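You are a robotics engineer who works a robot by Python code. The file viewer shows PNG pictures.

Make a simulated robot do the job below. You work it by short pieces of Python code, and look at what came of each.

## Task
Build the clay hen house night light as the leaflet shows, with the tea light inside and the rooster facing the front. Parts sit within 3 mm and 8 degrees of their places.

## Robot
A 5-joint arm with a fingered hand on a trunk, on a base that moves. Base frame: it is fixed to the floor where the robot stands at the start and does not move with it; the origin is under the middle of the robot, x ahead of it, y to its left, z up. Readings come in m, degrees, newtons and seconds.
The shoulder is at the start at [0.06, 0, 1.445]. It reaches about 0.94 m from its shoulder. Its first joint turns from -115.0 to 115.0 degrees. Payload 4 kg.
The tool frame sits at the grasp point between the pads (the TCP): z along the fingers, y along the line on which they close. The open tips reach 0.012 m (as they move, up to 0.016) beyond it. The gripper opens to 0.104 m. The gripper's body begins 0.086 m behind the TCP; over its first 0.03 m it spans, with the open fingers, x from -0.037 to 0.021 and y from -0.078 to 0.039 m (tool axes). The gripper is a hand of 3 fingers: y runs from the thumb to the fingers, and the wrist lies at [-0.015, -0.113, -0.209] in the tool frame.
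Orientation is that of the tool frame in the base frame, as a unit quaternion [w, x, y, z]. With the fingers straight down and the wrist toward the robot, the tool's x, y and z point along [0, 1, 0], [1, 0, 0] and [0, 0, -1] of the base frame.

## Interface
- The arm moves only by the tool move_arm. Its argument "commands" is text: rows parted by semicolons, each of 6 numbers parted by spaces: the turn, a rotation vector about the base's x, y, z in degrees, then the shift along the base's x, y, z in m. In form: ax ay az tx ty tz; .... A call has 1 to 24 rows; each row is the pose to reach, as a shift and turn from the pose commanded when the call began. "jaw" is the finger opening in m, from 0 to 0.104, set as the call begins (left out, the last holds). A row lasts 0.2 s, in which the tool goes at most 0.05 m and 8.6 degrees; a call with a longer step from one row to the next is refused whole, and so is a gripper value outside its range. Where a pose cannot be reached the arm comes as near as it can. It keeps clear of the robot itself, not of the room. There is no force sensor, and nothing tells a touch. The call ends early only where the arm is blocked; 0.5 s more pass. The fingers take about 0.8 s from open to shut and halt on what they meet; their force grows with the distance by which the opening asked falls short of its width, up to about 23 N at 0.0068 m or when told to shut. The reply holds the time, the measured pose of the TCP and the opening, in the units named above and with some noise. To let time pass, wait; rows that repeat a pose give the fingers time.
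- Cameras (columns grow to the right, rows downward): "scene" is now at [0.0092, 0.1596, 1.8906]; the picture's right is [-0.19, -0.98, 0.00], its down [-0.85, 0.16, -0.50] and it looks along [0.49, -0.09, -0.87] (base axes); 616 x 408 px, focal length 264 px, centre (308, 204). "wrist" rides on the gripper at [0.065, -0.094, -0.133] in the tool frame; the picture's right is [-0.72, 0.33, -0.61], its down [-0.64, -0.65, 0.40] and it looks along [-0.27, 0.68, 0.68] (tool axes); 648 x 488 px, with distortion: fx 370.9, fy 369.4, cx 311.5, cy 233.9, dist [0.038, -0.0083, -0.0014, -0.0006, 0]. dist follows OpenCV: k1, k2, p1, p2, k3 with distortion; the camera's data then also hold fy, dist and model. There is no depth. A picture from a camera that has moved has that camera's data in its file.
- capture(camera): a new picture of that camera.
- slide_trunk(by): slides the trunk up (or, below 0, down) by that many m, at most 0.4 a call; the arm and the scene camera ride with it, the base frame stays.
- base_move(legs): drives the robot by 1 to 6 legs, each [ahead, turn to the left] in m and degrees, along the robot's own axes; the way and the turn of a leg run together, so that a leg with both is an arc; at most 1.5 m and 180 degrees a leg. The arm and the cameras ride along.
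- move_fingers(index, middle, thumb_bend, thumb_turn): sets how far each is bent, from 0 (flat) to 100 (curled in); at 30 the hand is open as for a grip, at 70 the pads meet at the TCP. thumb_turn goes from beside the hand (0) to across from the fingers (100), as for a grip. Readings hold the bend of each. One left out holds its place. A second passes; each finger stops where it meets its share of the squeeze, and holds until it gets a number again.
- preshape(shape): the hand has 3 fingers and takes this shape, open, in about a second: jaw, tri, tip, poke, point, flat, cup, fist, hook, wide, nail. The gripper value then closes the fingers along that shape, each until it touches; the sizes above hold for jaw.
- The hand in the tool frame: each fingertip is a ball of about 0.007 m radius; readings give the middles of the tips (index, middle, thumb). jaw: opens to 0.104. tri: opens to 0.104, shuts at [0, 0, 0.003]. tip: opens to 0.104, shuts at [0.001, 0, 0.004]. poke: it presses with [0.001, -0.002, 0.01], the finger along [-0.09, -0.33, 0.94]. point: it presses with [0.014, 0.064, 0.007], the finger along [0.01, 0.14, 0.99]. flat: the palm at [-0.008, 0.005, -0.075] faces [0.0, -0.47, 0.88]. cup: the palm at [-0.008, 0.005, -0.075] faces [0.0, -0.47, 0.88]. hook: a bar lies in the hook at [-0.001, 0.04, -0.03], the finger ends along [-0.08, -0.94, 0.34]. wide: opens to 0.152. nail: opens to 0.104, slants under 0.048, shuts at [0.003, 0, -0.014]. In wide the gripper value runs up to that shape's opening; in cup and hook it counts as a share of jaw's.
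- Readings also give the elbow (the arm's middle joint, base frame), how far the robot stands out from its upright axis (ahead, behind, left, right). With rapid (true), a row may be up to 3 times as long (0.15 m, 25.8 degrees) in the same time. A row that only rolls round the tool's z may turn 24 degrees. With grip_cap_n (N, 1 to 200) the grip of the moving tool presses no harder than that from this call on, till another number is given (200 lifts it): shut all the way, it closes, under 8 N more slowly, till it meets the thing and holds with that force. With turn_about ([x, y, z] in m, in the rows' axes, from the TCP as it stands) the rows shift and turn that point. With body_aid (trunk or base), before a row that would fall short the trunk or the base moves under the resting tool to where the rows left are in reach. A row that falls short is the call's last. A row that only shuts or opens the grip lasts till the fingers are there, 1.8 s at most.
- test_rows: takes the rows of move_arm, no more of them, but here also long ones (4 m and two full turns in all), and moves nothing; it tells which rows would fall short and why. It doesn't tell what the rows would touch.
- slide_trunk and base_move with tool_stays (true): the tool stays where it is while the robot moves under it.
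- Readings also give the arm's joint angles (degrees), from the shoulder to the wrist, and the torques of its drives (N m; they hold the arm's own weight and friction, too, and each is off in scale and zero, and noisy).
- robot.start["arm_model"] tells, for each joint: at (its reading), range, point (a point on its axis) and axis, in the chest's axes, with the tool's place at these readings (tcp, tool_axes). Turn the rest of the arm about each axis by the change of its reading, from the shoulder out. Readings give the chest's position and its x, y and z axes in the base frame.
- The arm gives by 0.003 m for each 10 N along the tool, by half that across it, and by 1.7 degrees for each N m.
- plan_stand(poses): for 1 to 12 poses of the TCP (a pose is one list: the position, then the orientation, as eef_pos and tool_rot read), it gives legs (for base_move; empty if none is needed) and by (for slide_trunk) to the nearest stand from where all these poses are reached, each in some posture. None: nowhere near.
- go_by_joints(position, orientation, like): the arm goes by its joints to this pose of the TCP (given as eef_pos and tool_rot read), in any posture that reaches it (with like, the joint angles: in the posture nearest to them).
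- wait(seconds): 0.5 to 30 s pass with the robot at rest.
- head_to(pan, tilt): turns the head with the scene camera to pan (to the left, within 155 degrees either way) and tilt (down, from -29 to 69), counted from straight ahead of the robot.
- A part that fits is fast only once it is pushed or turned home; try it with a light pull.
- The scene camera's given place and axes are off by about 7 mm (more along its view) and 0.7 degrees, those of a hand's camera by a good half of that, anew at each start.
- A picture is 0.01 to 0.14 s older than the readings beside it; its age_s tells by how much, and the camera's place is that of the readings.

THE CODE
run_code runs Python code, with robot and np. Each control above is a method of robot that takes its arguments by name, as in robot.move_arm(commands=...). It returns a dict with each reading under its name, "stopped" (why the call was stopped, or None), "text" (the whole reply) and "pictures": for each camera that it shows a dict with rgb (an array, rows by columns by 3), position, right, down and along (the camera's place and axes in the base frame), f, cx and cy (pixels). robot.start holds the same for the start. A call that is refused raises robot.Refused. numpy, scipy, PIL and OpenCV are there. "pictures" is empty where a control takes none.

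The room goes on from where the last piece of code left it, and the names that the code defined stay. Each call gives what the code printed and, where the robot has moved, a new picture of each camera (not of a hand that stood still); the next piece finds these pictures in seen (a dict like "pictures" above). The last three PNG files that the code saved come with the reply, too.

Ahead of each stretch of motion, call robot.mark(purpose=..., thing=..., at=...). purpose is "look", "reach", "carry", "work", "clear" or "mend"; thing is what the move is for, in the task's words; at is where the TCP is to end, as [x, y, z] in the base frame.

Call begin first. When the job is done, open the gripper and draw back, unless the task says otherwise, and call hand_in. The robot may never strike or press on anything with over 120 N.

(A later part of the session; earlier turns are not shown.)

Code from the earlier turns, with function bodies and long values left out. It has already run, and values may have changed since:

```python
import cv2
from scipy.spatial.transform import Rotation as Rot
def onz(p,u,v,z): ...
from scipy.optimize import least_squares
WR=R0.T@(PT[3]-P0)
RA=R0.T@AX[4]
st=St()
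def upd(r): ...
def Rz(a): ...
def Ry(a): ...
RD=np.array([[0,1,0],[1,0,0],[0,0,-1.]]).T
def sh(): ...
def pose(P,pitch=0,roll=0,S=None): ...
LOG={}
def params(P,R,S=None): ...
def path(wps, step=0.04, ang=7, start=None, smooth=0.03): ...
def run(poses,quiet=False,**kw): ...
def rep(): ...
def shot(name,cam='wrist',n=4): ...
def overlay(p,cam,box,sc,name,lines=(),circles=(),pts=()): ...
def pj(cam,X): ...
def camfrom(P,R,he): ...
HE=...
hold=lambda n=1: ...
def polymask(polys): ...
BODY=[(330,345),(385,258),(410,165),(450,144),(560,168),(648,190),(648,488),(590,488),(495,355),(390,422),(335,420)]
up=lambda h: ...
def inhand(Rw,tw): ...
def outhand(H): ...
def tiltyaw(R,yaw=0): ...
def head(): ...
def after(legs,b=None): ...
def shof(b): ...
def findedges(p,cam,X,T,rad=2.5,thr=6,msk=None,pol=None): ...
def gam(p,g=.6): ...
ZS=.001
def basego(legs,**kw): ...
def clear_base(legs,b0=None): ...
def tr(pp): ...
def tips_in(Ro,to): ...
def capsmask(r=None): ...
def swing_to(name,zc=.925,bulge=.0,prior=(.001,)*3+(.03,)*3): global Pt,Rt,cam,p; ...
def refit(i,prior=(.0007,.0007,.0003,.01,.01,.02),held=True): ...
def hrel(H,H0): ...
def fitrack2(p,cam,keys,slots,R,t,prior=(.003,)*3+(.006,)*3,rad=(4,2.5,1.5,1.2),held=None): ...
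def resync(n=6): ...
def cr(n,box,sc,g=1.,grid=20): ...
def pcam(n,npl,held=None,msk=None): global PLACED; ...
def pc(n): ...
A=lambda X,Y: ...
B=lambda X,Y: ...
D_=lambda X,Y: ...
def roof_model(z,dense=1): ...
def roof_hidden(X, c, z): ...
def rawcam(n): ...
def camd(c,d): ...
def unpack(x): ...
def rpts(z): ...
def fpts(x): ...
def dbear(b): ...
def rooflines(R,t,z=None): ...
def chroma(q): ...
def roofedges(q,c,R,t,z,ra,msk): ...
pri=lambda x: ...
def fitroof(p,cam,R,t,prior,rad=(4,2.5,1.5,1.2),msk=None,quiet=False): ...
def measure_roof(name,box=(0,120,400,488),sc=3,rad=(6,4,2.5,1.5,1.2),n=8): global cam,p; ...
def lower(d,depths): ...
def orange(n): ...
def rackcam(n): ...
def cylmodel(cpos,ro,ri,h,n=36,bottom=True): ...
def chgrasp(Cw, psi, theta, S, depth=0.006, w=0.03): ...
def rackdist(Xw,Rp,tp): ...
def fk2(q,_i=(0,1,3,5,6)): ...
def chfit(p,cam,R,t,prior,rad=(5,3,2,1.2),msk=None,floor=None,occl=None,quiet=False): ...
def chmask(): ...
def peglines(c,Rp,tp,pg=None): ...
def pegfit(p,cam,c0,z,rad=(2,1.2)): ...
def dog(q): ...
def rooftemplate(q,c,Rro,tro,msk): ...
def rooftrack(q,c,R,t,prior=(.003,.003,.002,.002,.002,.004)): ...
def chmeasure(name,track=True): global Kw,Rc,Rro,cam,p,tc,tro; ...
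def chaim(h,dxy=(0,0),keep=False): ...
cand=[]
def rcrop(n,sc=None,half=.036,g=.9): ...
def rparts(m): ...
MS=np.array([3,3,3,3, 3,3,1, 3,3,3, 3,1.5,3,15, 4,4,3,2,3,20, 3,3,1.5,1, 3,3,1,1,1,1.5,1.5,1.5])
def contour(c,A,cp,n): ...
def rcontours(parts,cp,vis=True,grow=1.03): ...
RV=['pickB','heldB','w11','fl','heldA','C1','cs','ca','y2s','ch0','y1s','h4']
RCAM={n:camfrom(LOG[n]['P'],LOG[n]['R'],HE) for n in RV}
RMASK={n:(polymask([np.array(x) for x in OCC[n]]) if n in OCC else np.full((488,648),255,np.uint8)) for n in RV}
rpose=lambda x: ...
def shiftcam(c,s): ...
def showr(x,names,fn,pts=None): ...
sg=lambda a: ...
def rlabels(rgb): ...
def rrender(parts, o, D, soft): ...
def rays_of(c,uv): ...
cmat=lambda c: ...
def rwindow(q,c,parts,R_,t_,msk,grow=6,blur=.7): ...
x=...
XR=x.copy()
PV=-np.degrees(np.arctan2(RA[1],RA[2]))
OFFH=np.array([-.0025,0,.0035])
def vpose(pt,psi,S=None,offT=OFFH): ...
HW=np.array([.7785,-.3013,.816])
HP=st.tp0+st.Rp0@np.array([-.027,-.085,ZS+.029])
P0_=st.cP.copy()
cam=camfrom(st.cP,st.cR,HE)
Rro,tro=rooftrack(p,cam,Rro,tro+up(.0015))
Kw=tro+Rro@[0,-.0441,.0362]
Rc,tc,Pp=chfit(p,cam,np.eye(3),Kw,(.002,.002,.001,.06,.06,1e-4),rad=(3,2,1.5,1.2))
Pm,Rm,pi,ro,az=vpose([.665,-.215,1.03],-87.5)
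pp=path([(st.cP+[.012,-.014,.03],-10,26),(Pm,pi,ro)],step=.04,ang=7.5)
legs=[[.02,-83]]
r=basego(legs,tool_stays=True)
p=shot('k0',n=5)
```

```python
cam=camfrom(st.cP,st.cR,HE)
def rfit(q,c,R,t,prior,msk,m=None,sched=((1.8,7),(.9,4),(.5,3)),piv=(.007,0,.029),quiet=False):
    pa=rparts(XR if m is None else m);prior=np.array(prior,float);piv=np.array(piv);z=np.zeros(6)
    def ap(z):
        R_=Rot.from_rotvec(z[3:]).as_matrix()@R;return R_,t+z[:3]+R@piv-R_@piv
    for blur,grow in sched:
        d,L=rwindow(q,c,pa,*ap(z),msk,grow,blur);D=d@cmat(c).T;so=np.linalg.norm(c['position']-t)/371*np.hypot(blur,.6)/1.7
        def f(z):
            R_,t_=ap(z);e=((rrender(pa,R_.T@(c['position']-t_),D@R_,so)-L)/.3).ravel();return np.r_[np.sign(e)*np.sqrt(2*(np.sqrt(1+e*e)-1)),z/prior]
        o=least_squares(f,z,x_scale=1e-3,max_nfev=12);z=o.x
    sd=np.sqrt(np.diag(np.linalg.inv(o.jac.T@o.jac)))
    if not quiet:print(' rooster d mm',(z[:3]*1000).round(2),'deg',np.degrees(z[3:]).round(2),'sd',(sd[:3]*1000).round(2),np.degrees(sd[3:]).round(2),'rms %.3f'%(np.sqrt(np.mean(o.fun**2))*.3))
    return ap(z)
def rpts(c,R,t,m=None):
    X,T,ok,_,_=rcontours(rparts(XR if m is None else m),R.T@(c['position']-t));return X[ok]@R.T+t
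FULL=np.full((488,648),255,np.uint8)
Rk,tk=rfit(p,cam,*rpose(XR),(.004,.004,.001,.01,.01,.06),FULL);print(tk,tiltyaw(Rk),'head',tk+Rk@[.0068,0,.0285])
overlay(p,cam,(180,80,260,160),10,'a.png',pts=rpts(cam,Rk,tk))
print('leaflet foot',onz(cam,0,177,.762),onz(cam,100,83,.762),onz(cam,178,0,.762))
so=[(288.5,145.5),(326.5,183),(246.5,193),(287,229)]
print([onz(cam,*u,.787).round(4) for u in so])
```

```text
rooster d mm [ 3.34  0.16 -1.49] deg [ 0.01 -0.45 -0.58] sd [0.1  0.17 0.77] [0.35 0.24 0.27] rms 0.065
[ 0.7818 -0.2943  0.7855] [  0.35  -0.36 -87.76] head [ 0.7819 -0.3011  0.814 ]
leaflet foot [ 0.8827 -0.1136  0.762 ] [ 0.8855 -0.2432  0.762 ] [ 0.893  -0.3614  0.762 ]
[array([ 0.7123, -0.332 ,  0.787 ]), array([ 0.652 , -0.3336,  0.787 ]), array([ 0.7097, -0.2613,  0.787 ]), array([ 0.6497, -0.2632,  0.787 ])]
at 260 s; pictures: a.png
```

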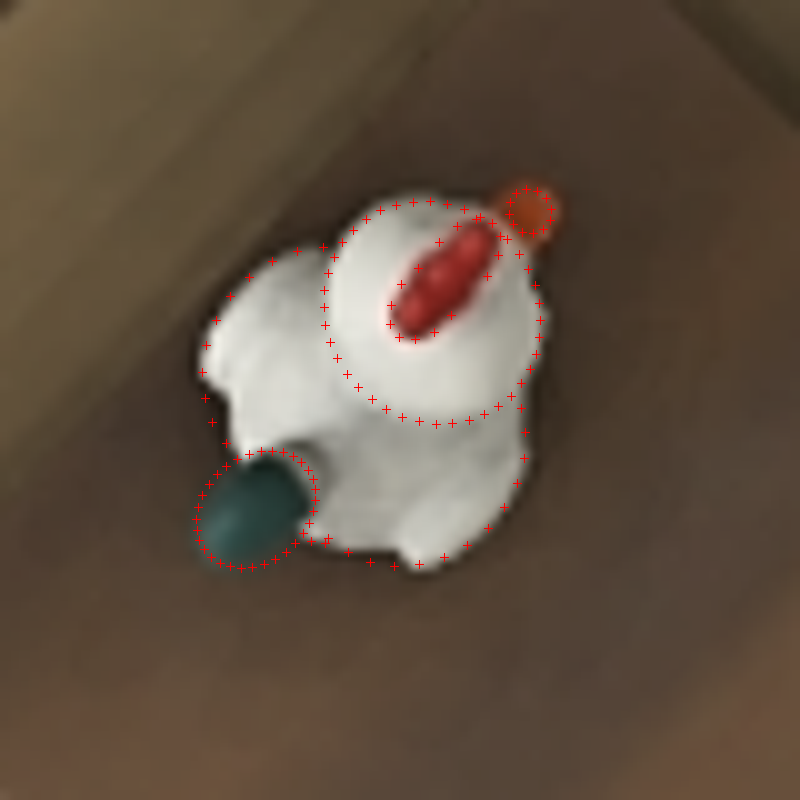

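```python
HW=np.array([.781,-.3011,.8155])
Ph,Rh,pi,ro,az=vpose(HW+up(.04+.2),-87.8);print(Ph,pi,ro)
pp=path([(Ph,pi,ro)],step=.04);print(len(pp),tr(pp));r=run(pp)
z0=st.C[2];r=robot.slide_trunk(by=-.2);upd(r);print(r['stopped'],st.C,st.P,params(st.P,st.R))
st.cP,st.cR=pose(st.cP+up(st.C[2]-z0),pi,ro);rep()
p=shot('kh',n=8);cam=camfrom(st.cP,st.cR,HE)
Rk,tk=rfit(p,cam,Rk,tk+up(.0012),(.004,.004,.001,.01,.01,.06),capsmask());print(tk,tiltyaw(Rk),'head',tk+Rk@[.0068,0,.0285])
overlay(p,cam,(200,250,360,400),7,'a.png',pts=rpts(cam,Rk,tk))
```

```text
[ 0.7836 -0.3031  1.0583] -37.00269558035678 37.31078045207958
5 every row is in reach
t 262.2 P [ 0.783  -0.3032  1.0572] err mm [-0.579  -0.0911 -1.0952] rot [-0.02 -0.   -0.03] w 0.0374 q [10.4 72.7 60.8 46.5 37.4] chest 1.4449
None [0.3306 0.1758 1.2457] [ 0.784  -0.3047  0.8587] (np.float64(-36.98378178409498), np.float64(37.3337946619069), np.float64(-0.014281051521567702), np.float64(-50.49136644237704))
t 265.0 P [ 0.784  -0.3047  0.8587] err mm [ 0.421  -1.5911 -0.3952] rot [-0.02 -0.   -0.09] w 0.0374 q [10.4 72.7 60.8 46.4 37.4] chest 1.2457
 rooster d mm [-2.43  1.23  0.03] deg [0.5  0.64 0.01] sd [0.12 0.04 0.33] [0.17 0.14 0.16] rms 0.107
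[ 0.7791 -0.2928  0.7868] [  0.26   0.53 -87.76] head [ 0.7794 -0.2999  0.8152]
at 265 s; pictures: scene, wrist, a.png
```

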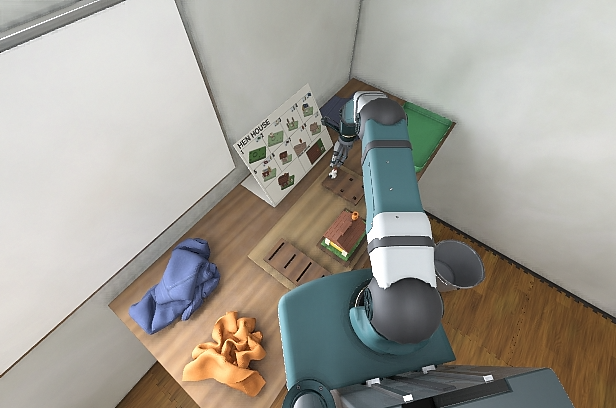

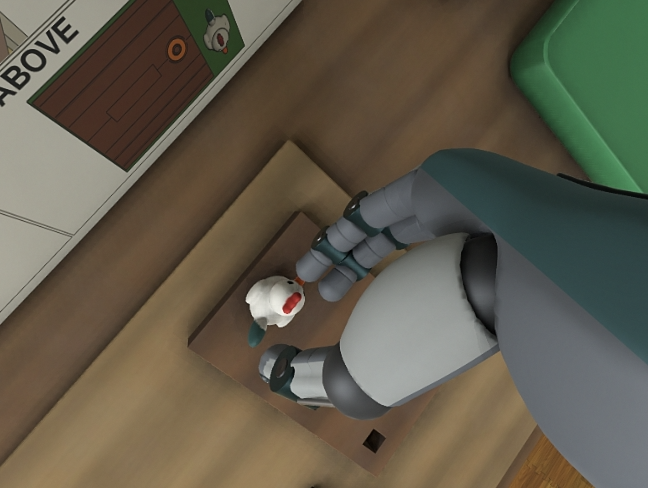

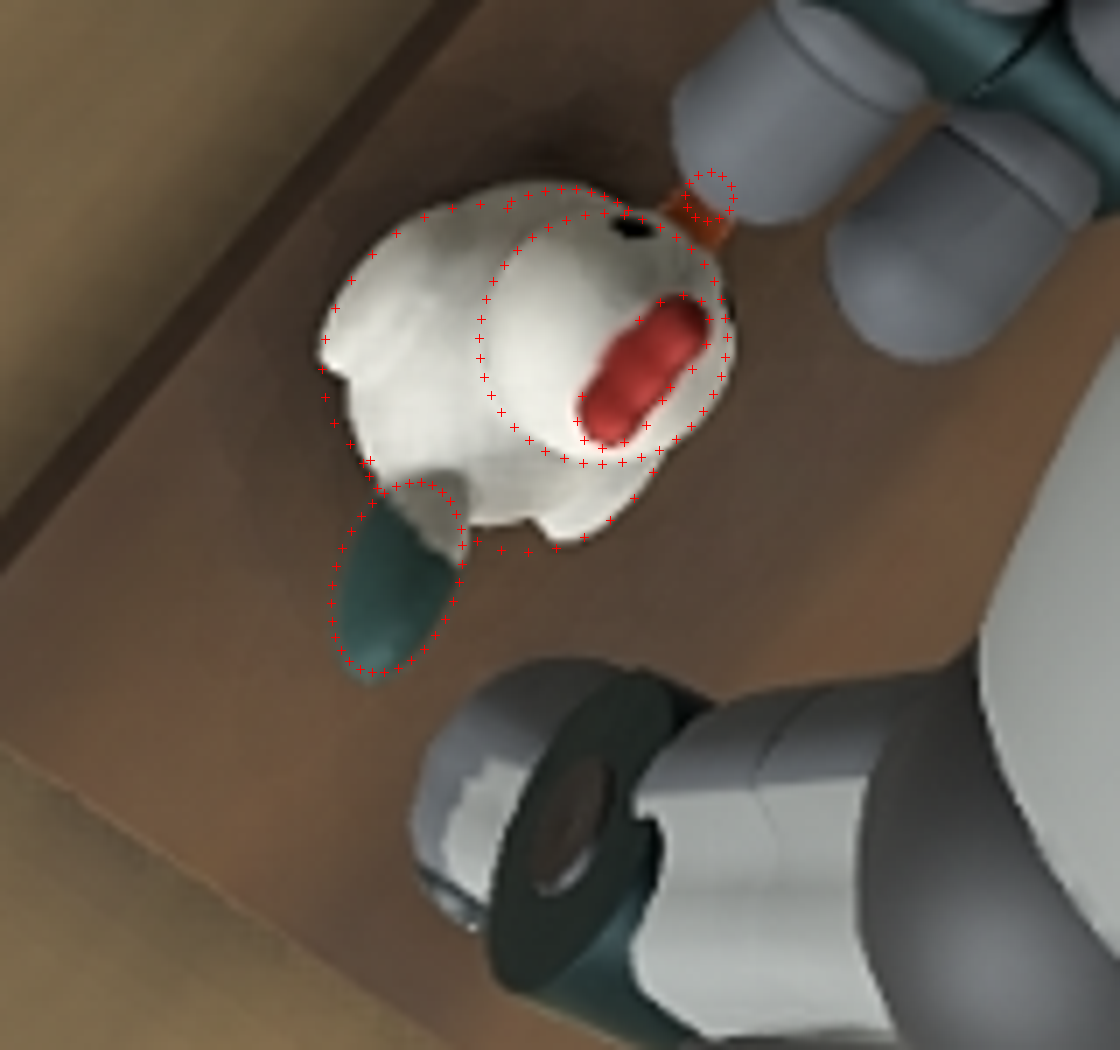

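```python
RV2=RV+['k0','kh'];RCAM['k0']=camfrom(LOG['k0']['cP'],LOG['k0']['cR'],HE);RCAM['kh']=camfrom(LOG['kh']['cP'],LOG['kh']['cR'],HE)
RMASK['k0']=FULL;RMASK['kh']=capsmask()
for n in('k0','kh'):
    c=RCAM[n];X=np.array([.779,-.293,.807]);cand.append((np.linalg.norm(X-c['position']),n,pj(c,X)[0],0,0))
def rparts(m):
    E=lambda c,r,pitch=0,yaw=0:(np.array(c)/1000,Rz(yaw)@Ry(pitch)@np.diag(np.abs(r))/1000)
    return [E([0,0,m[0]],m[1:4]),E([m[4],0,m[5]],[m[6]]*3),
            E([m[7],m[8],m[9]],m[10:13],m[13]),E([m[7],-m[8],m[9]],m[10:13],m[13]),
            E([m[14],0,m[15]],m[16:19],m[19]),E([m[20],0,m[21]],[m[22],m[23],m[23]]),
            E([m[24]-m[28],0,m[25]-m[29]],[m[26],m[27],m[30]]),E([m[24],0,m[25]],[m[26],m[27],m[30]]),E([m[24]+m[28],0,m[25]-m[31]],[m[26],m[27],m[30]])]
M1=np.array([11.5,15.5,13,12.3, 6.5,28.5,10, -3,12,14.5, 10,4,6,0, -19.2,25,6,4.4,11,-20, 18.5,27.5,5,2.4, 6.8,40,2.7,2.3,3.6,0,4.3,0.])
x=np.r_[M1,XR[32:35]+[0,0,0],XR[35:],np.zeros(4)];x0=np.r_[M1,778.5,-294,-87.8,np.zeros(2*len(RV2))];SG=np.r_[MS,3,3,2,np.full(2*len(RV2),2.)]
RV=RV2
# start the two new views at their own fits
for n,tt in(('k0',[.7818,-.2943,.7855]),('kh',tk)):
    i=RV.index(n);X=np.array([0,0,.02]);x[35+2*i:37+2*i]=pj(RCAM[n],tt+X)[0]-pj(RCAM[n],rpose(x)[1]+X)[0]
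def logimg(q):
    if '_lg' not in q: q['_lg']={'rgb':(np.log(q['rgb'].astype(float)+20)*90)}
    return q['_lg']
for ra in(2.5,2,1.5,1.2,1.2):
    R_,t_=rpose(x);obs=[]
    for i,n in enumerate(RV):
        c=shiftcam(RCAM[n],x[35+2*i:37+2*i]);X,T,ok,idx,inner=rcontours(rparts(x),R_.T@(c['position']-t_))
        uv,nn,o2=findedges(LOG[n],c,X@R_.T+t_,T@R_.T,rad=ra,thr=4,msk=RMASK[n]);ok&=o2&(~inner|(idx>=4));obs.append((uv,nn,ok))
    def f(x):
        R_,t_=rpose(x);pa=rparts(x);o=[]
        for i,n in enumerate(RV):
            c=shiftcam(RCAM[n],x[35+2*i:37+2*i]);X=rcontours(pa,R_.T@(c['position']-t_),False);uv,nn,ok=obs[i]
            e=((pj(c,X@R_.T+t_)-uv)*nn).sum(1)[ok]/.4;o.append(np.sign(e)*np.sqrt(4*np.log1p(e*e/4)))
        return np.r_[np.concatenate(o),(x-x0)/SG]
    o=least_squares(f,x,max_nfev=8);x=o.x
    print(np.median(abs(o.fun))*.4,len(o.fun))
print(x[:35].round(1));print(np.sqrt(np.diag(np.linalg.inv(o.jac.T@o.jac)))[:35].round(1));print(x[35:].round(1))
showr(x,['heldB','w11','fl','C1','k0','kh'],'a.png');showr(x,['pickB','cs','y2s','ch0','y1s','h4'],'b.png')
```

```text
0.15631519717967912 1446
0.1259169812625942 1330
0.12584757273387995 1271
0.11887170160686436 1225
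0.11704958589462265 1214
[  11.    15.8   13.3   14.3    7.1   27.9   10.3   -1.9   12.4   12.9    8.7    3.5    6.4    3.8  -17.9   23.8    6.6    3.8   12.7  -25.9   17.4
   26.7    6.2    3.2    7.    40.1    3.6    2.2    3.2    0.     4.8    0.   779.9 -295.   -87.7]
[0.5 0.1 0.1 0.2 0.1 0.5 0.  0.1 0.1 0.5 0.1 0.2 0.1 2.1 0.1 0.5 0.  0.1 0.1 0.5 0.9 0.5 1.  0.1 0.1 0.5 0.2 0.1 0.2 0.1 0.2 0.1 0.4 0.5 0.1]
[-2.4  2.5 -1.6  1.   0.2 -0.  -1.4  2.3 -0.4  0.4 -1.  -1.4 -1.6  0.3 -1.5 -0.1 -3.3  0.2 -0.3  0.7 -1.8 -0.6 -0.2  0.5 -1.7 -0.5 -0.9  2.7]
at 265 s; pictures: a.png, b.png
```

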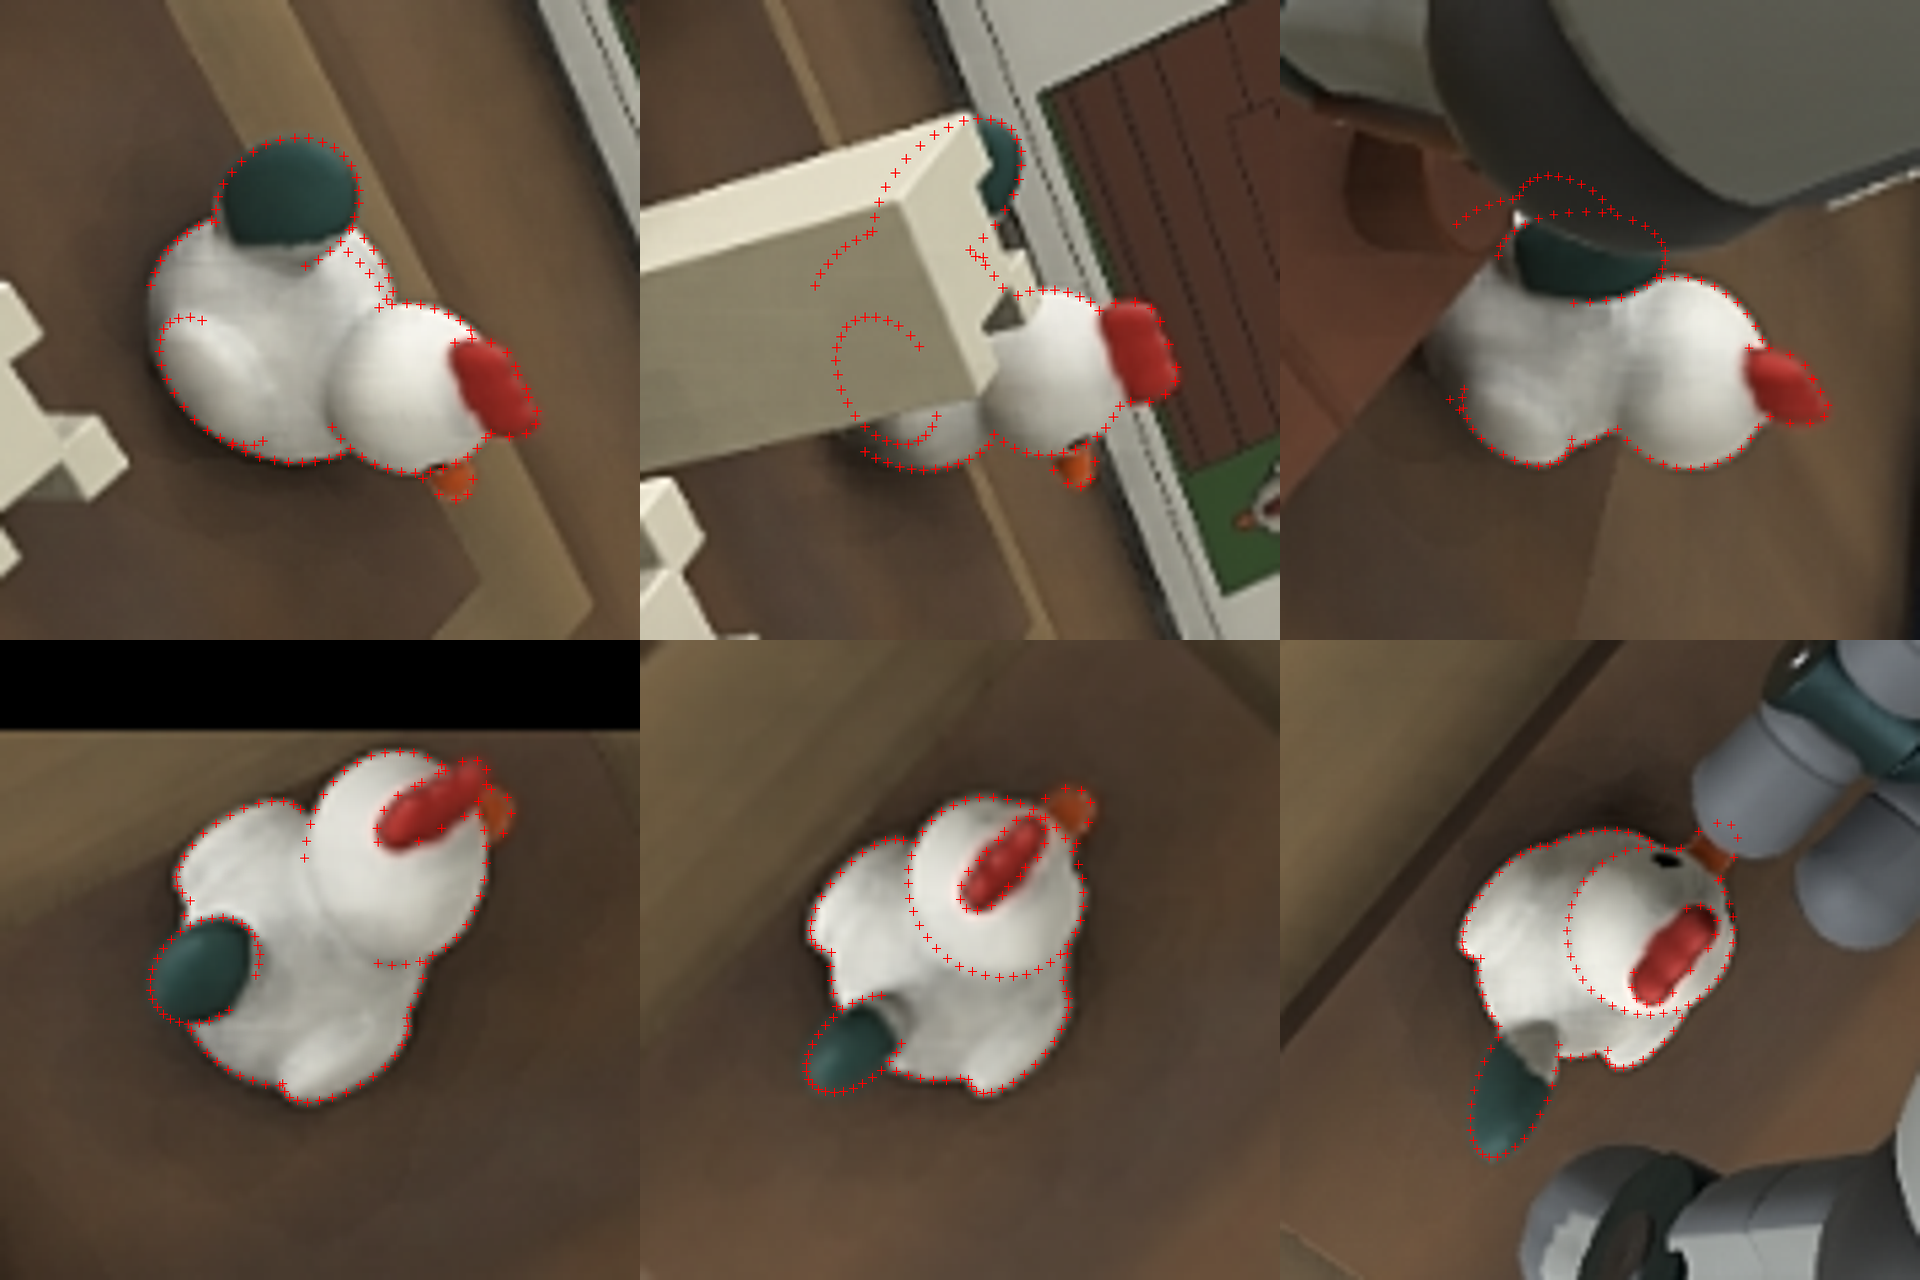

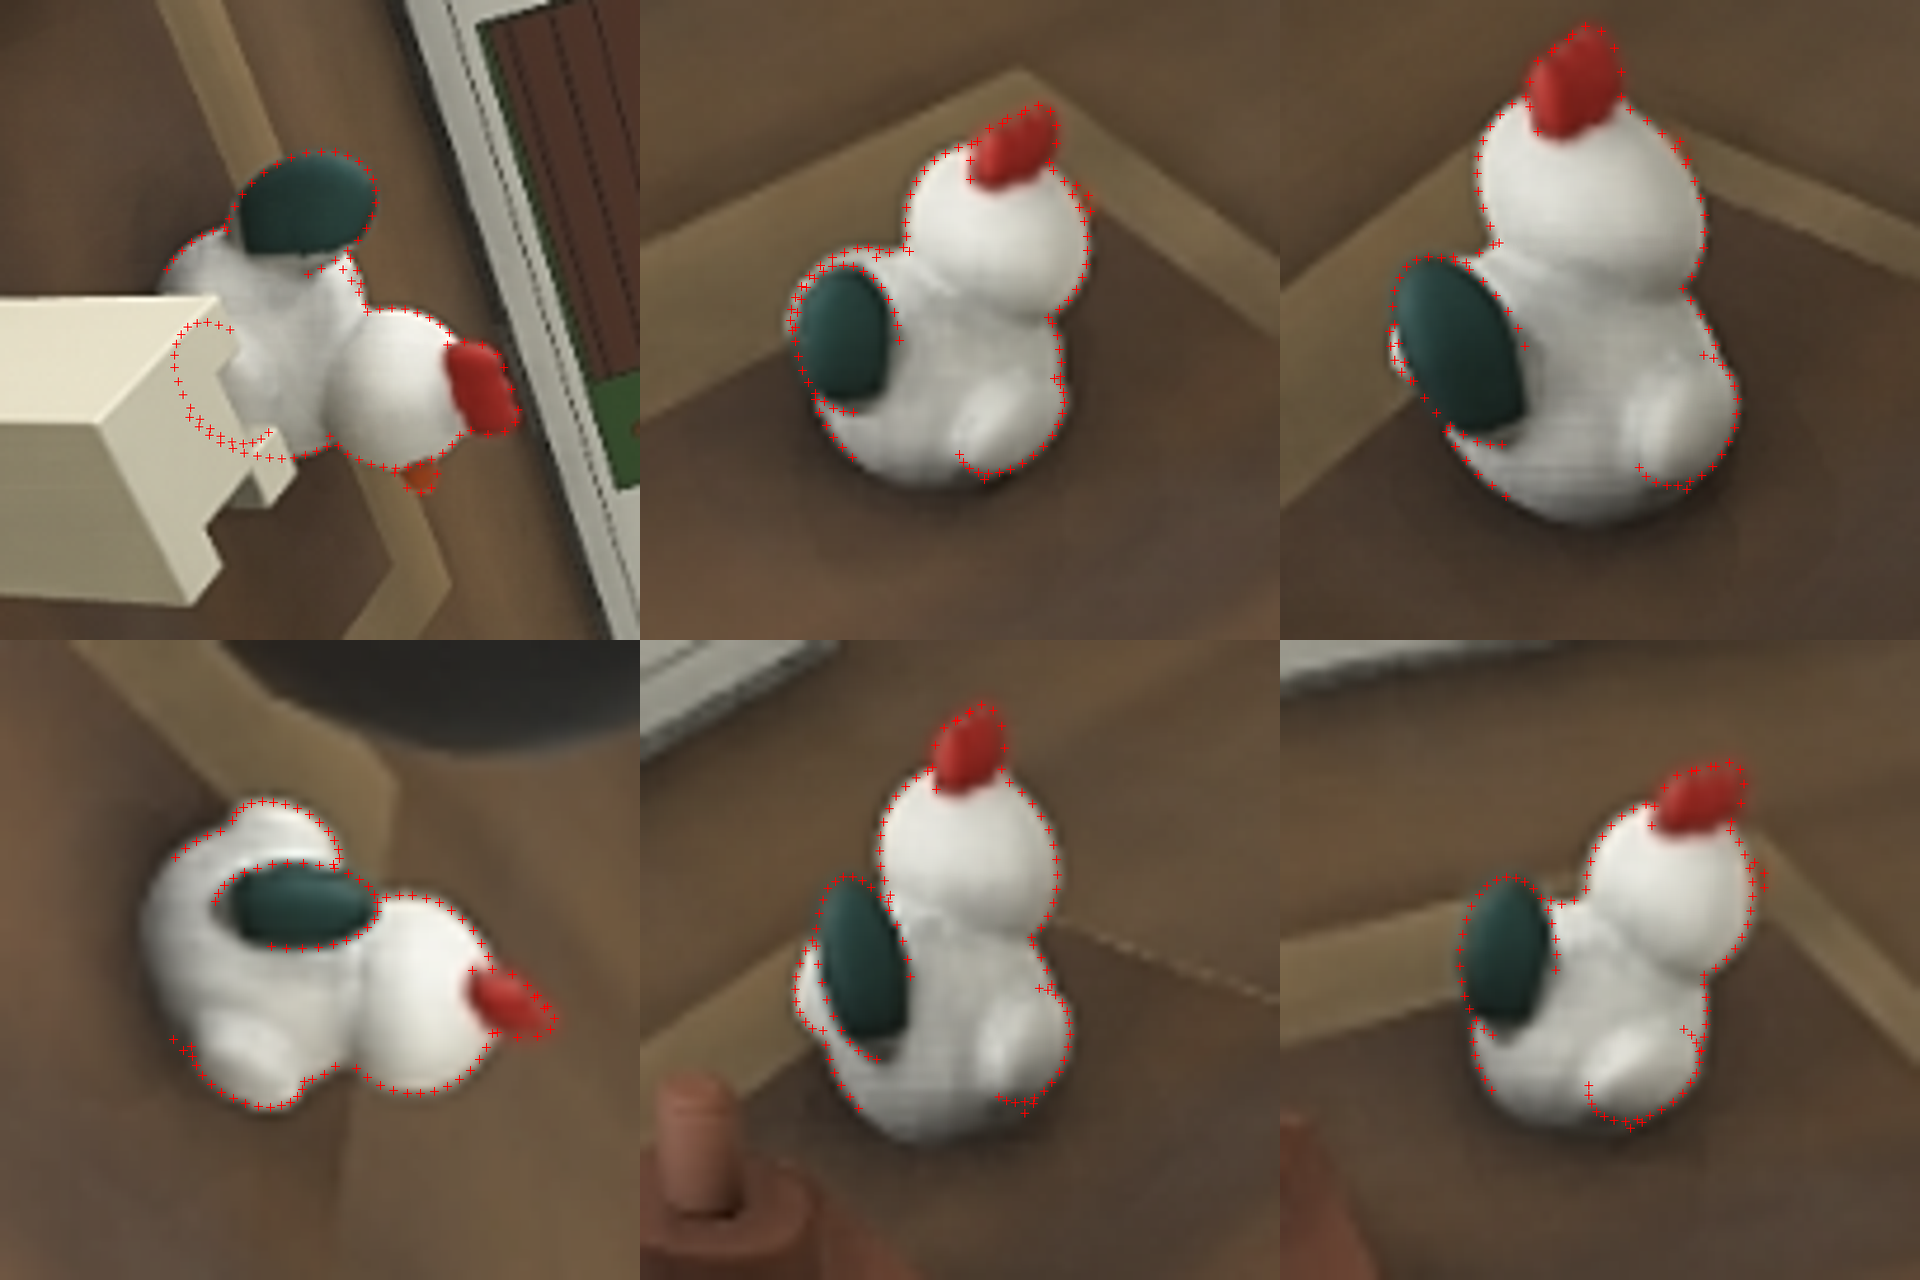

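```python
XR=x.copy();PA=rparts(XR);NAMES=['body','head','wingL','wingR','tail','beak','comb0','comb1','comb2']
rng=np.random.default_rng(0);U=rng.normal(size=(20000,3));U/=np.linalg.norm(U,axis=1)[:,None];SURF=[c+U@A.T for c,A in PA]
def dists(X): return np.array([np.linalg.norm(S-X,axis=1).min() for S in SURF])*1000
HC=np.array([XR[4],0,XR[5]])/1000
_,Rv,_,_,_=vpose(np.zeros(3)+[.7,0,.8],0)
for rf,rt in((7.2,7.6),(6.,5.)):
  for dz in(-3,-2,-1,0,1,2):
    P=HC-Rv@(OFFH+[0,0,-dz/1000]);o=[]
    for nm,x_,z_,s,rr in(('idx',.0062,.004,1,rf),('mid',-.0114,.004,1,rf),('thumb',0,.0028,-1,rt)):
        for y in np.arange(.028,.005,-.0002):
            X=P+Rv@[x_,s*y,z_];d=dists(X)
            if d.min()<rr:break
        k=np.argsort(d)[:3];o.append('%s y %.1f '%(nm,s*y*1000)+' '.join('%s %.1f'%(NAMES[j],d[j]) for j in k))
    print('r',rf,'tips %+d mm along z:'%dz,' | '.join(o))
for h in(.04,.03,.02,.015,.01,.005,0):
    P=HC-Rv@OFFH+up(h);print(h,[(NAMES[np.argmin(dists(P+Rv@t))],dists(P+Rv@t).min().round(1)) for t in np.array(st.r['fingertips'])],((P+Rv@np.array(st.r['fingertips'][0]))*1000).round(1))
```

```text
r 7.2 tips -3 mm along z: idx y 14.8 head 7.0 beak 7.5 body 9.1 | mid y 14.8 head 7.1 beak 7.7 body 9.2 | thumb y -20.0 comb0 7.6 head 10.2 comb1 10.6
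r 7.2 tips -2 mm along z: idx y 15.0 head 7.1 beak 8.0 body 8.3 | mid y 15.0 head 7.2 beak 8.1 body 8.4 | thumb y -19.4 comb0 7.5 head 9.4 comb1 10.6
r 7.2 tips -1 mm along z: idx y 15.0 head 7.0 body 7.5 beak 8.4 | mid y 15.0 head 7.1 body 7.6 beak 8.5 | thumb y -18.8 comb0 7.5 head 8.7 comb1 10.6
r 7.2 tips +0 mm along z: idx y 16.0 body 7.2 head 7.9 beak 9.4 | mid y 15.8 body 7.2 head 7.8 beak 9.4 | thumb y -18.0 comb0 7.5 head 7.9 comb1 10.6
r 7.2 tips +1 mm along z: idx y 17.4 body 7.1 head 9.2 beak 10.6 | mid y 17.2 body 7.1 head 9.1 beak 10.7 | thumb y -17.6 head 7.5 comb0 7.9 tail 10.7
r 7.2 tips +2 mm along z: idx y 18.6 body 7.1 head 10.4 beak 11.9 | mid y 18.4 body 7.1 head 10.3 beak 11.9 | thumb y -17.6 head 7.5 comb0 8.6 tail 9.7
r 6.0 tips -3 mm along z: idx y 13.4 head 5.9 beak 6.9 body 8.6 | mid y 13.4 head 6.0 beak 7.1 body 8.7 | thumb y -16.8 comb0 4.9 head 7.1 comb1 7.9
r 6.0 tips -2 mm along z: idx y 13.6 head 5.9 beak 7.4 body 7.8 | mid y 13.4 head 5.8 beak 7.4 body 7.9 | thumb y -16.0 comb0 4.9 head 6.1 comb1 7.9
r 6.0 tips -1 mm along z: idx y 13.6 head 5.8 body 7.0 beak 7.8 | mid y 13.6 head 6.0 body 7.1 beak 7.9 | thumb y -15.2 comb0 5.0 head 5.2 comb1 7.9
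r 6.0 tips +0 mm along z: idx y 13.6 head 5.8 body 6.2 beak 8.3 | mid y 13.6 head 5.9 body 6.3 beak 8.4 | thumb y -15.0 head 4.9 comb0 5.5 comb1 8.5
r 6.0 tips +1 mm along z: idx y 15.0 body 6.0 head 7.1 beak 9.4 | mid y 14.6 body 5.9 head 6.8 beak 9.4 | thumb y -15.0 head 4.9 comb0 6.3 comb1 9.2
r 6.0 tips +2 mm along z: idx y 16.4 body 5.9 head 8.4 beak 10.7 | mid y 16.2 body 5.9 head 8.3 beak 10.7 | thumb y -15.0 head 4.9 comb0 7.1 comb1 10.0
0.04 [('comb2', np.float64(18.2)), ('comb2', np.float64(19.5)), ('comb0', np.float64(42.6))] [26.   8.7 52.7]
0.03 [('comb2', np.float64(14.9)), ('comb2', np.float64(16.4)), ('comb0', np.float64(33.7))] [26.   8.7 42.7]
0.02 [('beak', np.float64(9.4)), ('beak', np.float64(10.3)), ('comb0', np.float64(25.3))] [26.   8.7 32.7]
0.015 [('beak', np.float64(7.8)), ('beak', np.float64(8.9)), ('comb0', np.float64(21.6))] [26.   8.7 27.7]
0.01 [('beak', np.float64(8.5)), ('beak', np.float64(9.5)), ('comb0', np.float64(18.4))] [26.   8.7 22.7]
0.005 [('beak', np.float64(11.1)), ('beak', np.float64(12.0)), ('tail', np.float64(15.2))] [26.   8.7 17.7]
0 [('body', np.float64(11.9)), ('body', np.float64(13.4)), ('tail', np.float64(10.8))] [26.   8.7 12.7]
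at 265 s; pictures: none, as the robot has not moved
```

```python
def redge(q,c,R,t,prior,msk,rad=(3,2,1.5,1.2),quiet=False,occl=None):
    prior=np.array(prior,float);z=np.zeros(6)
    def ap(z):
        R_=Rot.from_rotvec(z[3:]).as_matrix()@R;return R_,t+z[:3]+R@HC-R_@HC
    for ra in rad:
        R_,t_=ap(z);X,T,ok,idx,inner=rcontours(PA,R_.T@(c['position']-t_));Xw=X@R_.T+t_
        uv,nn,o2=findedges(q,c,Xw,T@R_.T,rad=ra,thr=4,msk=msk);ok&=o2&(~inner|(idx>=6))
        if occl is not None: ok&=~occl(Xw)
        def f(z):
            R_,t_=ap(z);Y=rcontours(PA,R_.T@(c['position']-t_),False)
            e=((pj(c,Y@R_.T+t_)-uv)*nn).sum(1)[ok]/.35;return np.r_[np.sign(e)*np.sqrt(4*np.log1p(e*e/4)) if ra<2.5 else e*.35,z/prior]
        o=least_squares(f,z,x_scale=1e-3,max_nfev=15);z=o.x
    sd=np.sqrt(np.diag(np.linalg.inv(o.jac.T@o.jac)));R_,t_=ap(z)
    if not quiet:print(' rooster n',ok.sum(),'med px %.2f'%(np.median(abs(o.fun[:-6]))*.35),'d mm',(z[:3]*1000).round(2),'deg',np.degrees(z[3:]).round(2),'sd',(sd[:3]*1000).round(2),np.degrees(sd[3:]).round(2))
    return R_,t_,(X@R_.T+t_)[ok]
Rk,tk,Pp=redge(p,cam,Rz(-87.7),np.array([.7794,-.2928,.787]),(.003,.003,.002,.003,.003,.02),capsmask());HW=tk+Rk@HC;print(tk,HW,tiltyaw(Rk))
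LOG['kh']['rooster']=(Rk.copy(),tk.copy())
fw=Rz(-87.7)[:,0]
PGk,RGk,pi,ro,az=vpose(HW,-87.7,offT=OFFH+[0,0,.0005]);print(PGk,pi,ro)
r=run([pose(PGk+up(h)+fw*f_,pi,ro) for h,f_ in((.028,.004),(.017,.0045),(.008,.003),(.002,.0008),(0,0))]);print(r['joint torques'])
p=shot('kg',n=8);cam=camfrom(st.cP,st.cR,HE)
Rk,tk,Pp=redge(p,cam,Rk,tk,(.003,.003,.002,.003,.003,.02),capsmask());print(tk,tiltyaw(Rk),'head in hand',(inhand(Rk,tk+Rk@HC)[1]*1000).round(2));print(tips_in(Rk,tk))
overlay(p,cam,(220,250,380,400),7,'a.png',pts=Pp)
```

```text
rooster n 88 med px 0.12 d mm [ 0.32 -0.69  1.45] deg [0.05 0.07 0.2 ] sd [0.13 0.05 0.36] [0.13 0.12 0.15]
[ 0.7797 -0.2935  0.7885] [ 0.78   -0.3005  0.8163] [ -0.02   0.09 -87.5 ]
[ 0.7826 -0.3028  0.8195] -37.00269157270485 37.2171259561758
t 266.5 P [ 0.7819 -0.3038  0.8183] err mm [-0.7003 -0.9527 -1.2148] rot [-0.02 -0.   -0.13] w 0.0374 q [10.5 78.5 56.6 44.9 37.3] chest 1.2473
[-0.81, -23.68, -0.25, -5.69, 0.05, -0.17, 0.13]
 rooster n 70 med px 0.14 d mm [ 0.76 -0.04  0.3 ] deg [ 0.   -0.07 -0.05] sd [0.13 0.04 0.32] [0.12 0.13 0.18]
[ 0.7805 -0.2935  0.7888] [  0.04   0.03 -87.55] head in hand [-1.74 -0.13  3.72]
[[ 26.3   7.9  12.8]
 [ 27.8  -9.8  12.8]
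 [-13.5   1.5  44. ]]
at 266 s; pictures: scene, wrist, a.png
```

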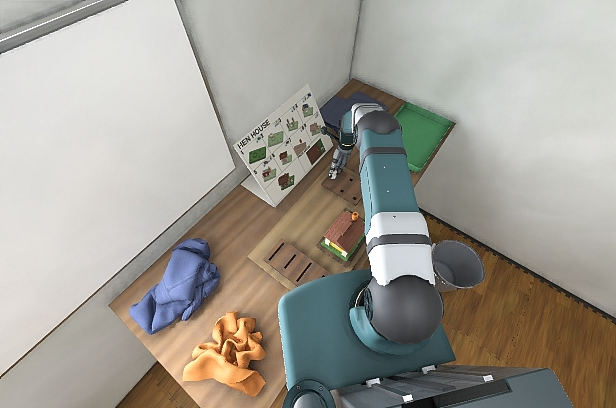

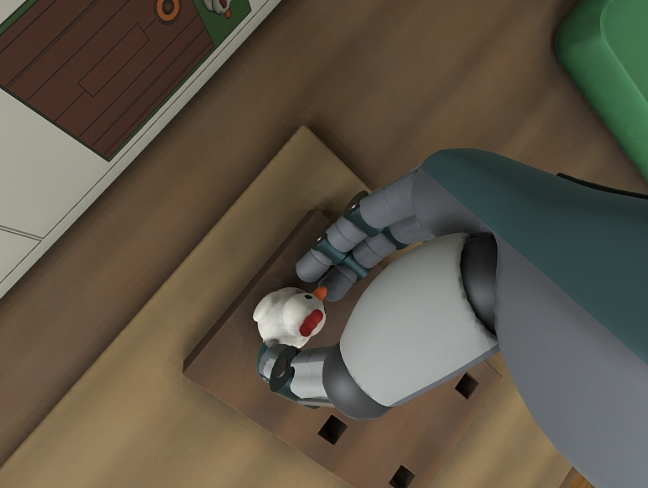

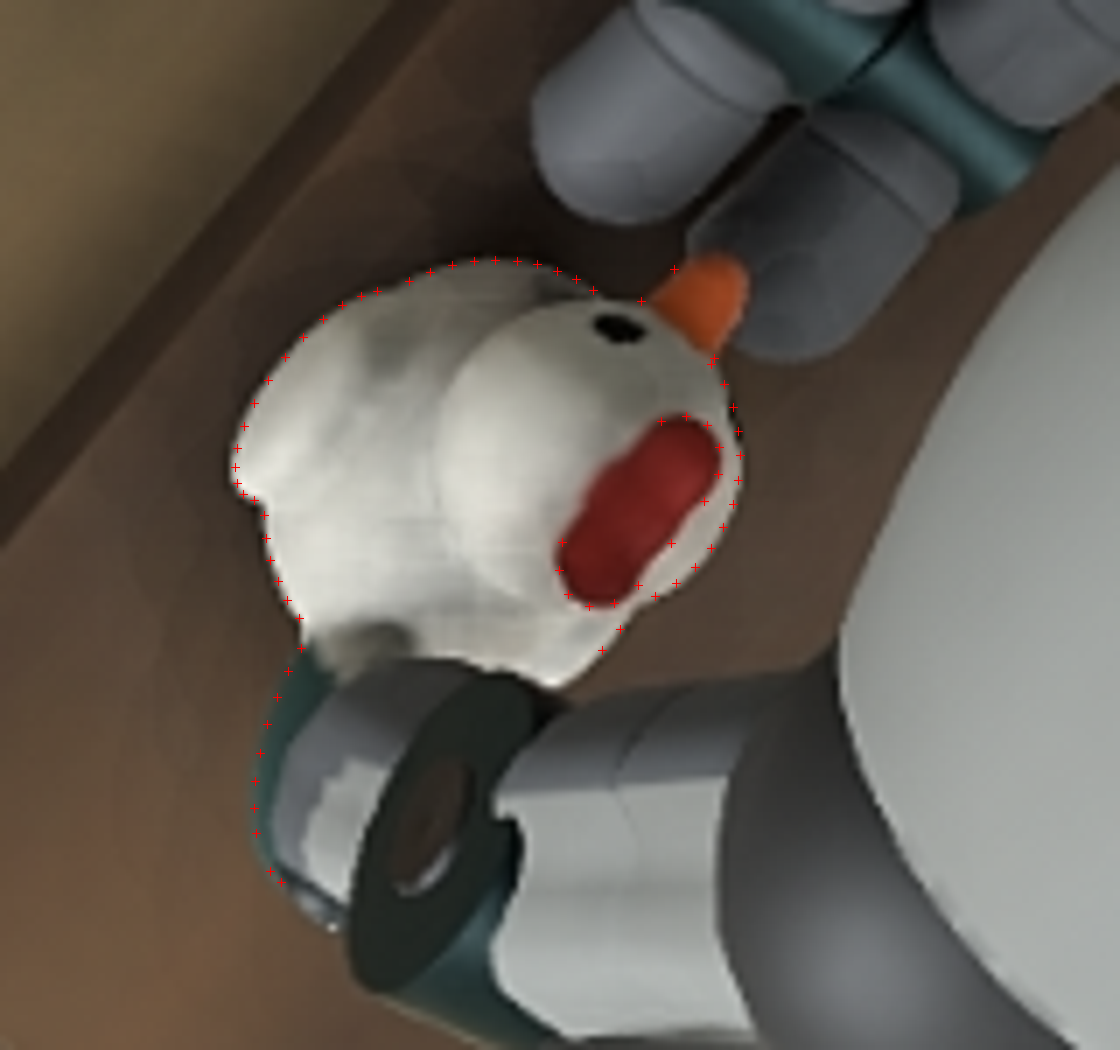

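```python
LOG['kg']['rooster']=(Rk.copy(),tk.copy())
r=run(hold(5),jaw=0,grip_cap_n=7.5);print(r['fingertips'],r['width'],r['joint torques'])
p=shot('kc',n=6);cam=camfrom(st.cP,st.cR,HE)
def rmask():
    tips=np.array(st.r['fingertips']);ct=camfrom(np.zeros(3),np.eye(3),HE);m_=polymask([BODY])
    def cap(a,b,ra,rb):
        for t in np.linspace(0,1,12):
            X=a+(b-a)*t;u=pj(ct,X)[0];dd=X-ct['position'];rad=(ra+(rb-ra)*t)*371/(dd@ct['along'])*1.04+1.5
            cv2.circle(m_,(int(round(u[0])),int(round(u[1]))),int(rad),0,-1)
    t=tips[0];cap(t,np.array([t[0],t[1]*.45+.031,-.028]),.007,.0105)
    t=tips[2];k=np.array([0,t[1]*.55-.0245,-.0205]);cap(t,k,.0082,.0125);cap(k,np.array([0,-.047,-.05]),.012,.014)
    return m_
Rk,tk,Pp=redge(p,cam,Rk,tk,(.002,.002,.001,.08,.08,.08),rmask(),rad=(4,3,2,1.5,1.2));print(tk,tiltyaw(Rk),'head in hand',(inhand(Rk,tk+Rk@HC)[1]*1000).round(2));print(tips_in(Rk,tk))
overlay(p,cam,(230,255,360,380),9,'a.png',pts=Pp)
```

```text
t 268.6 P [ 0.7813 -0.3039  0.8163] err mm [-1.3003 -1.0527 -3.2148] rot [-0.13 -0.01 -0.12] w 0.0175 q [10.5 78.4 56.7 44.8 37.2] chest 1.2473
[[0.0061, 0.0146, 0.0041], [-0.011, 0.0149, 0.0045], [0.0008, -0.0165, 0.0029]] 0.0175 [-3.0, -23.12, -0.25, -5.2, 0.03, 0.15, 0.16]
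 rooster n 62 med px 0.12 d mm [1.63 1.28 0.81] deg [0.56 0.58 0.29] sd [0.14 0.05 0.32] [0.22 0.23 0.15]
[ 0.7818 -0.292   0.7896] [  0.04   0.92 -87.26] head in hand [-0.06 -1.58  3.8 ]
[[ 20.    6.2  18.1]
 [ 19.8 -10.9  17.4]
 [ -4.4   0.9  37.4]]
at 269 s; pictures: scene, wrist, a.png
```

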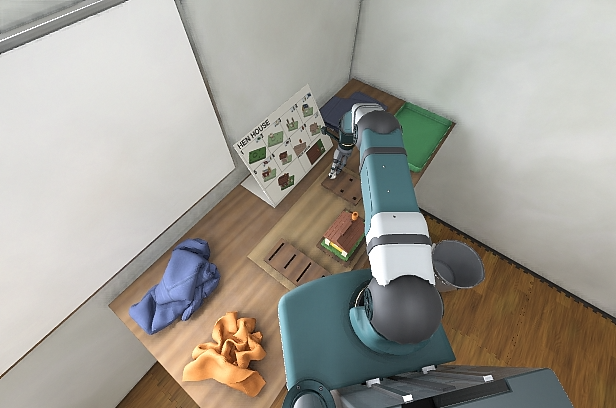

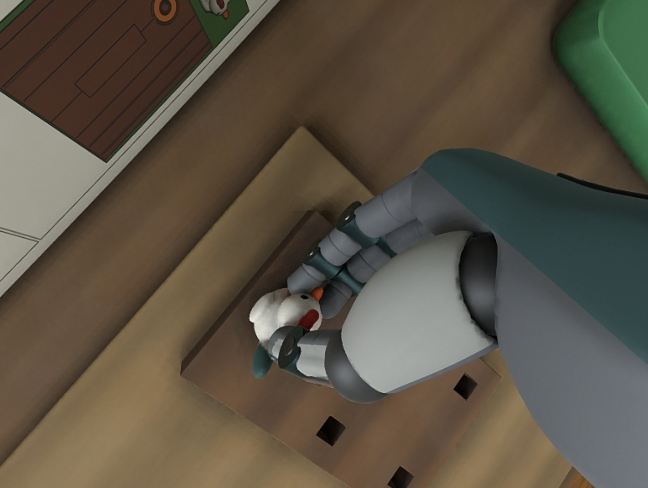

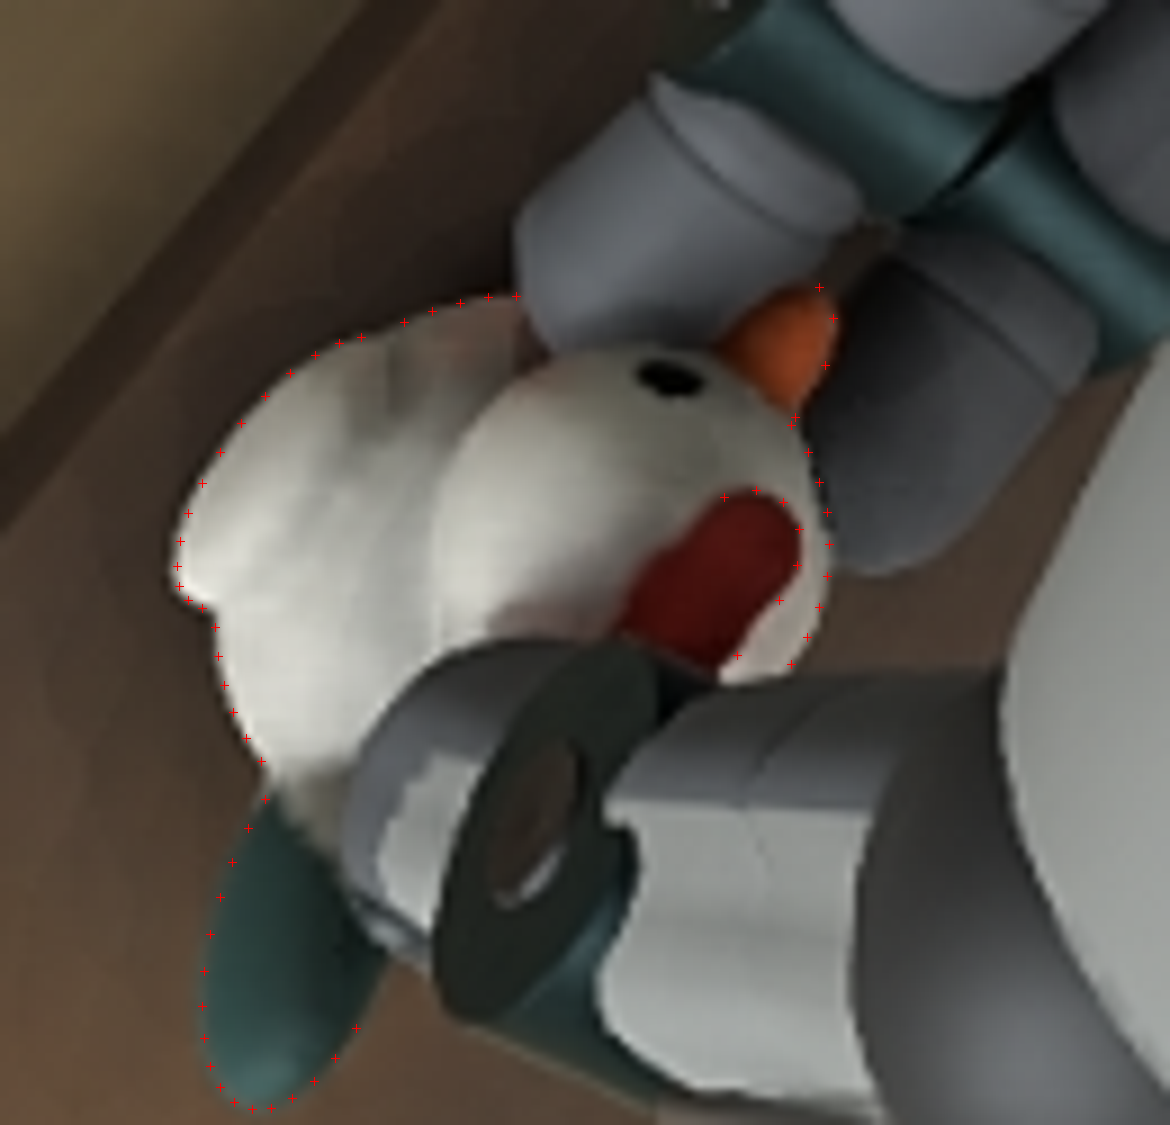

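```python
st.H=inhand(Rk,tk);pi,ro=params(st.cP,st.cR)[:2];P0_=st.cP+[-.001,-.0003,0]
robot.mark(purpose='carry',thing='rooster',at=[.556,-.18,.824])
r=run([pose(P0_+np.array(d),pi,ro) for d in([0,0,.002],[0,0,.007],[0,0,.015],[-.006,.003,.027],[-.024,.011,.036])]);print(r['fingertips'],r['width'],r['joint torques'])
p=shot('kl',n=8);cam=camfrom(st.cP,st.cR,HE)
Rk,tk,Pp=redge(p,cam,*outhand(st.H),(.002,.002,.001,.1,.1,.1),rmask(),rad=(5,4,3,2,1.5,1.2));st.H=inhand(Rk,tk);print(tk,tiltyaw(Rk),'head in hand',(inhand(Rk,tk+Rk@HC)[1]*1000).round(2));print(tips_in(Rk,tk))
overlay(gam(p,.8),cam,(190,230,360,390),7,'a.png',pts=Pp)
```

```text
t 270.1 P [ 0.758  -0.2925  0.8545] err mm [ 0.3997 -0.3527 -1.0148] rot [-0.06 -0.26  0.07] w 0.0156 q [11.7 69.2 69.9 40.7 37.1] chest 1.2473
[[0.0057, 0.0127, 0.0033], [-0.0108, 0.0134, 0.005], [0.0008, -0.0165, 0.0029]] 0.0156 [-0.32, -22.0, -0.13, -5.28, 0.0, -0.07, 0.02]
 rooster n 57 med px 0.15 d mm [-0.94 -0.01  1.41] deg [ 6.52 -2.17  2.21] sd [0.15 0.05 0.32] [0.22 0.24 0.16]
[ 0.7568 -0.2782  0.8281] [  6.85   4.22 -86.11] head in hand [-1.   -2.43  2.68]
[[ 20.2   5.8  19.6]
 [ 19.1 -10.7  18.2]
 [ -5.1   2.6  34.6]]
at 270 s; pictures: scene, wrist, a.png
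```

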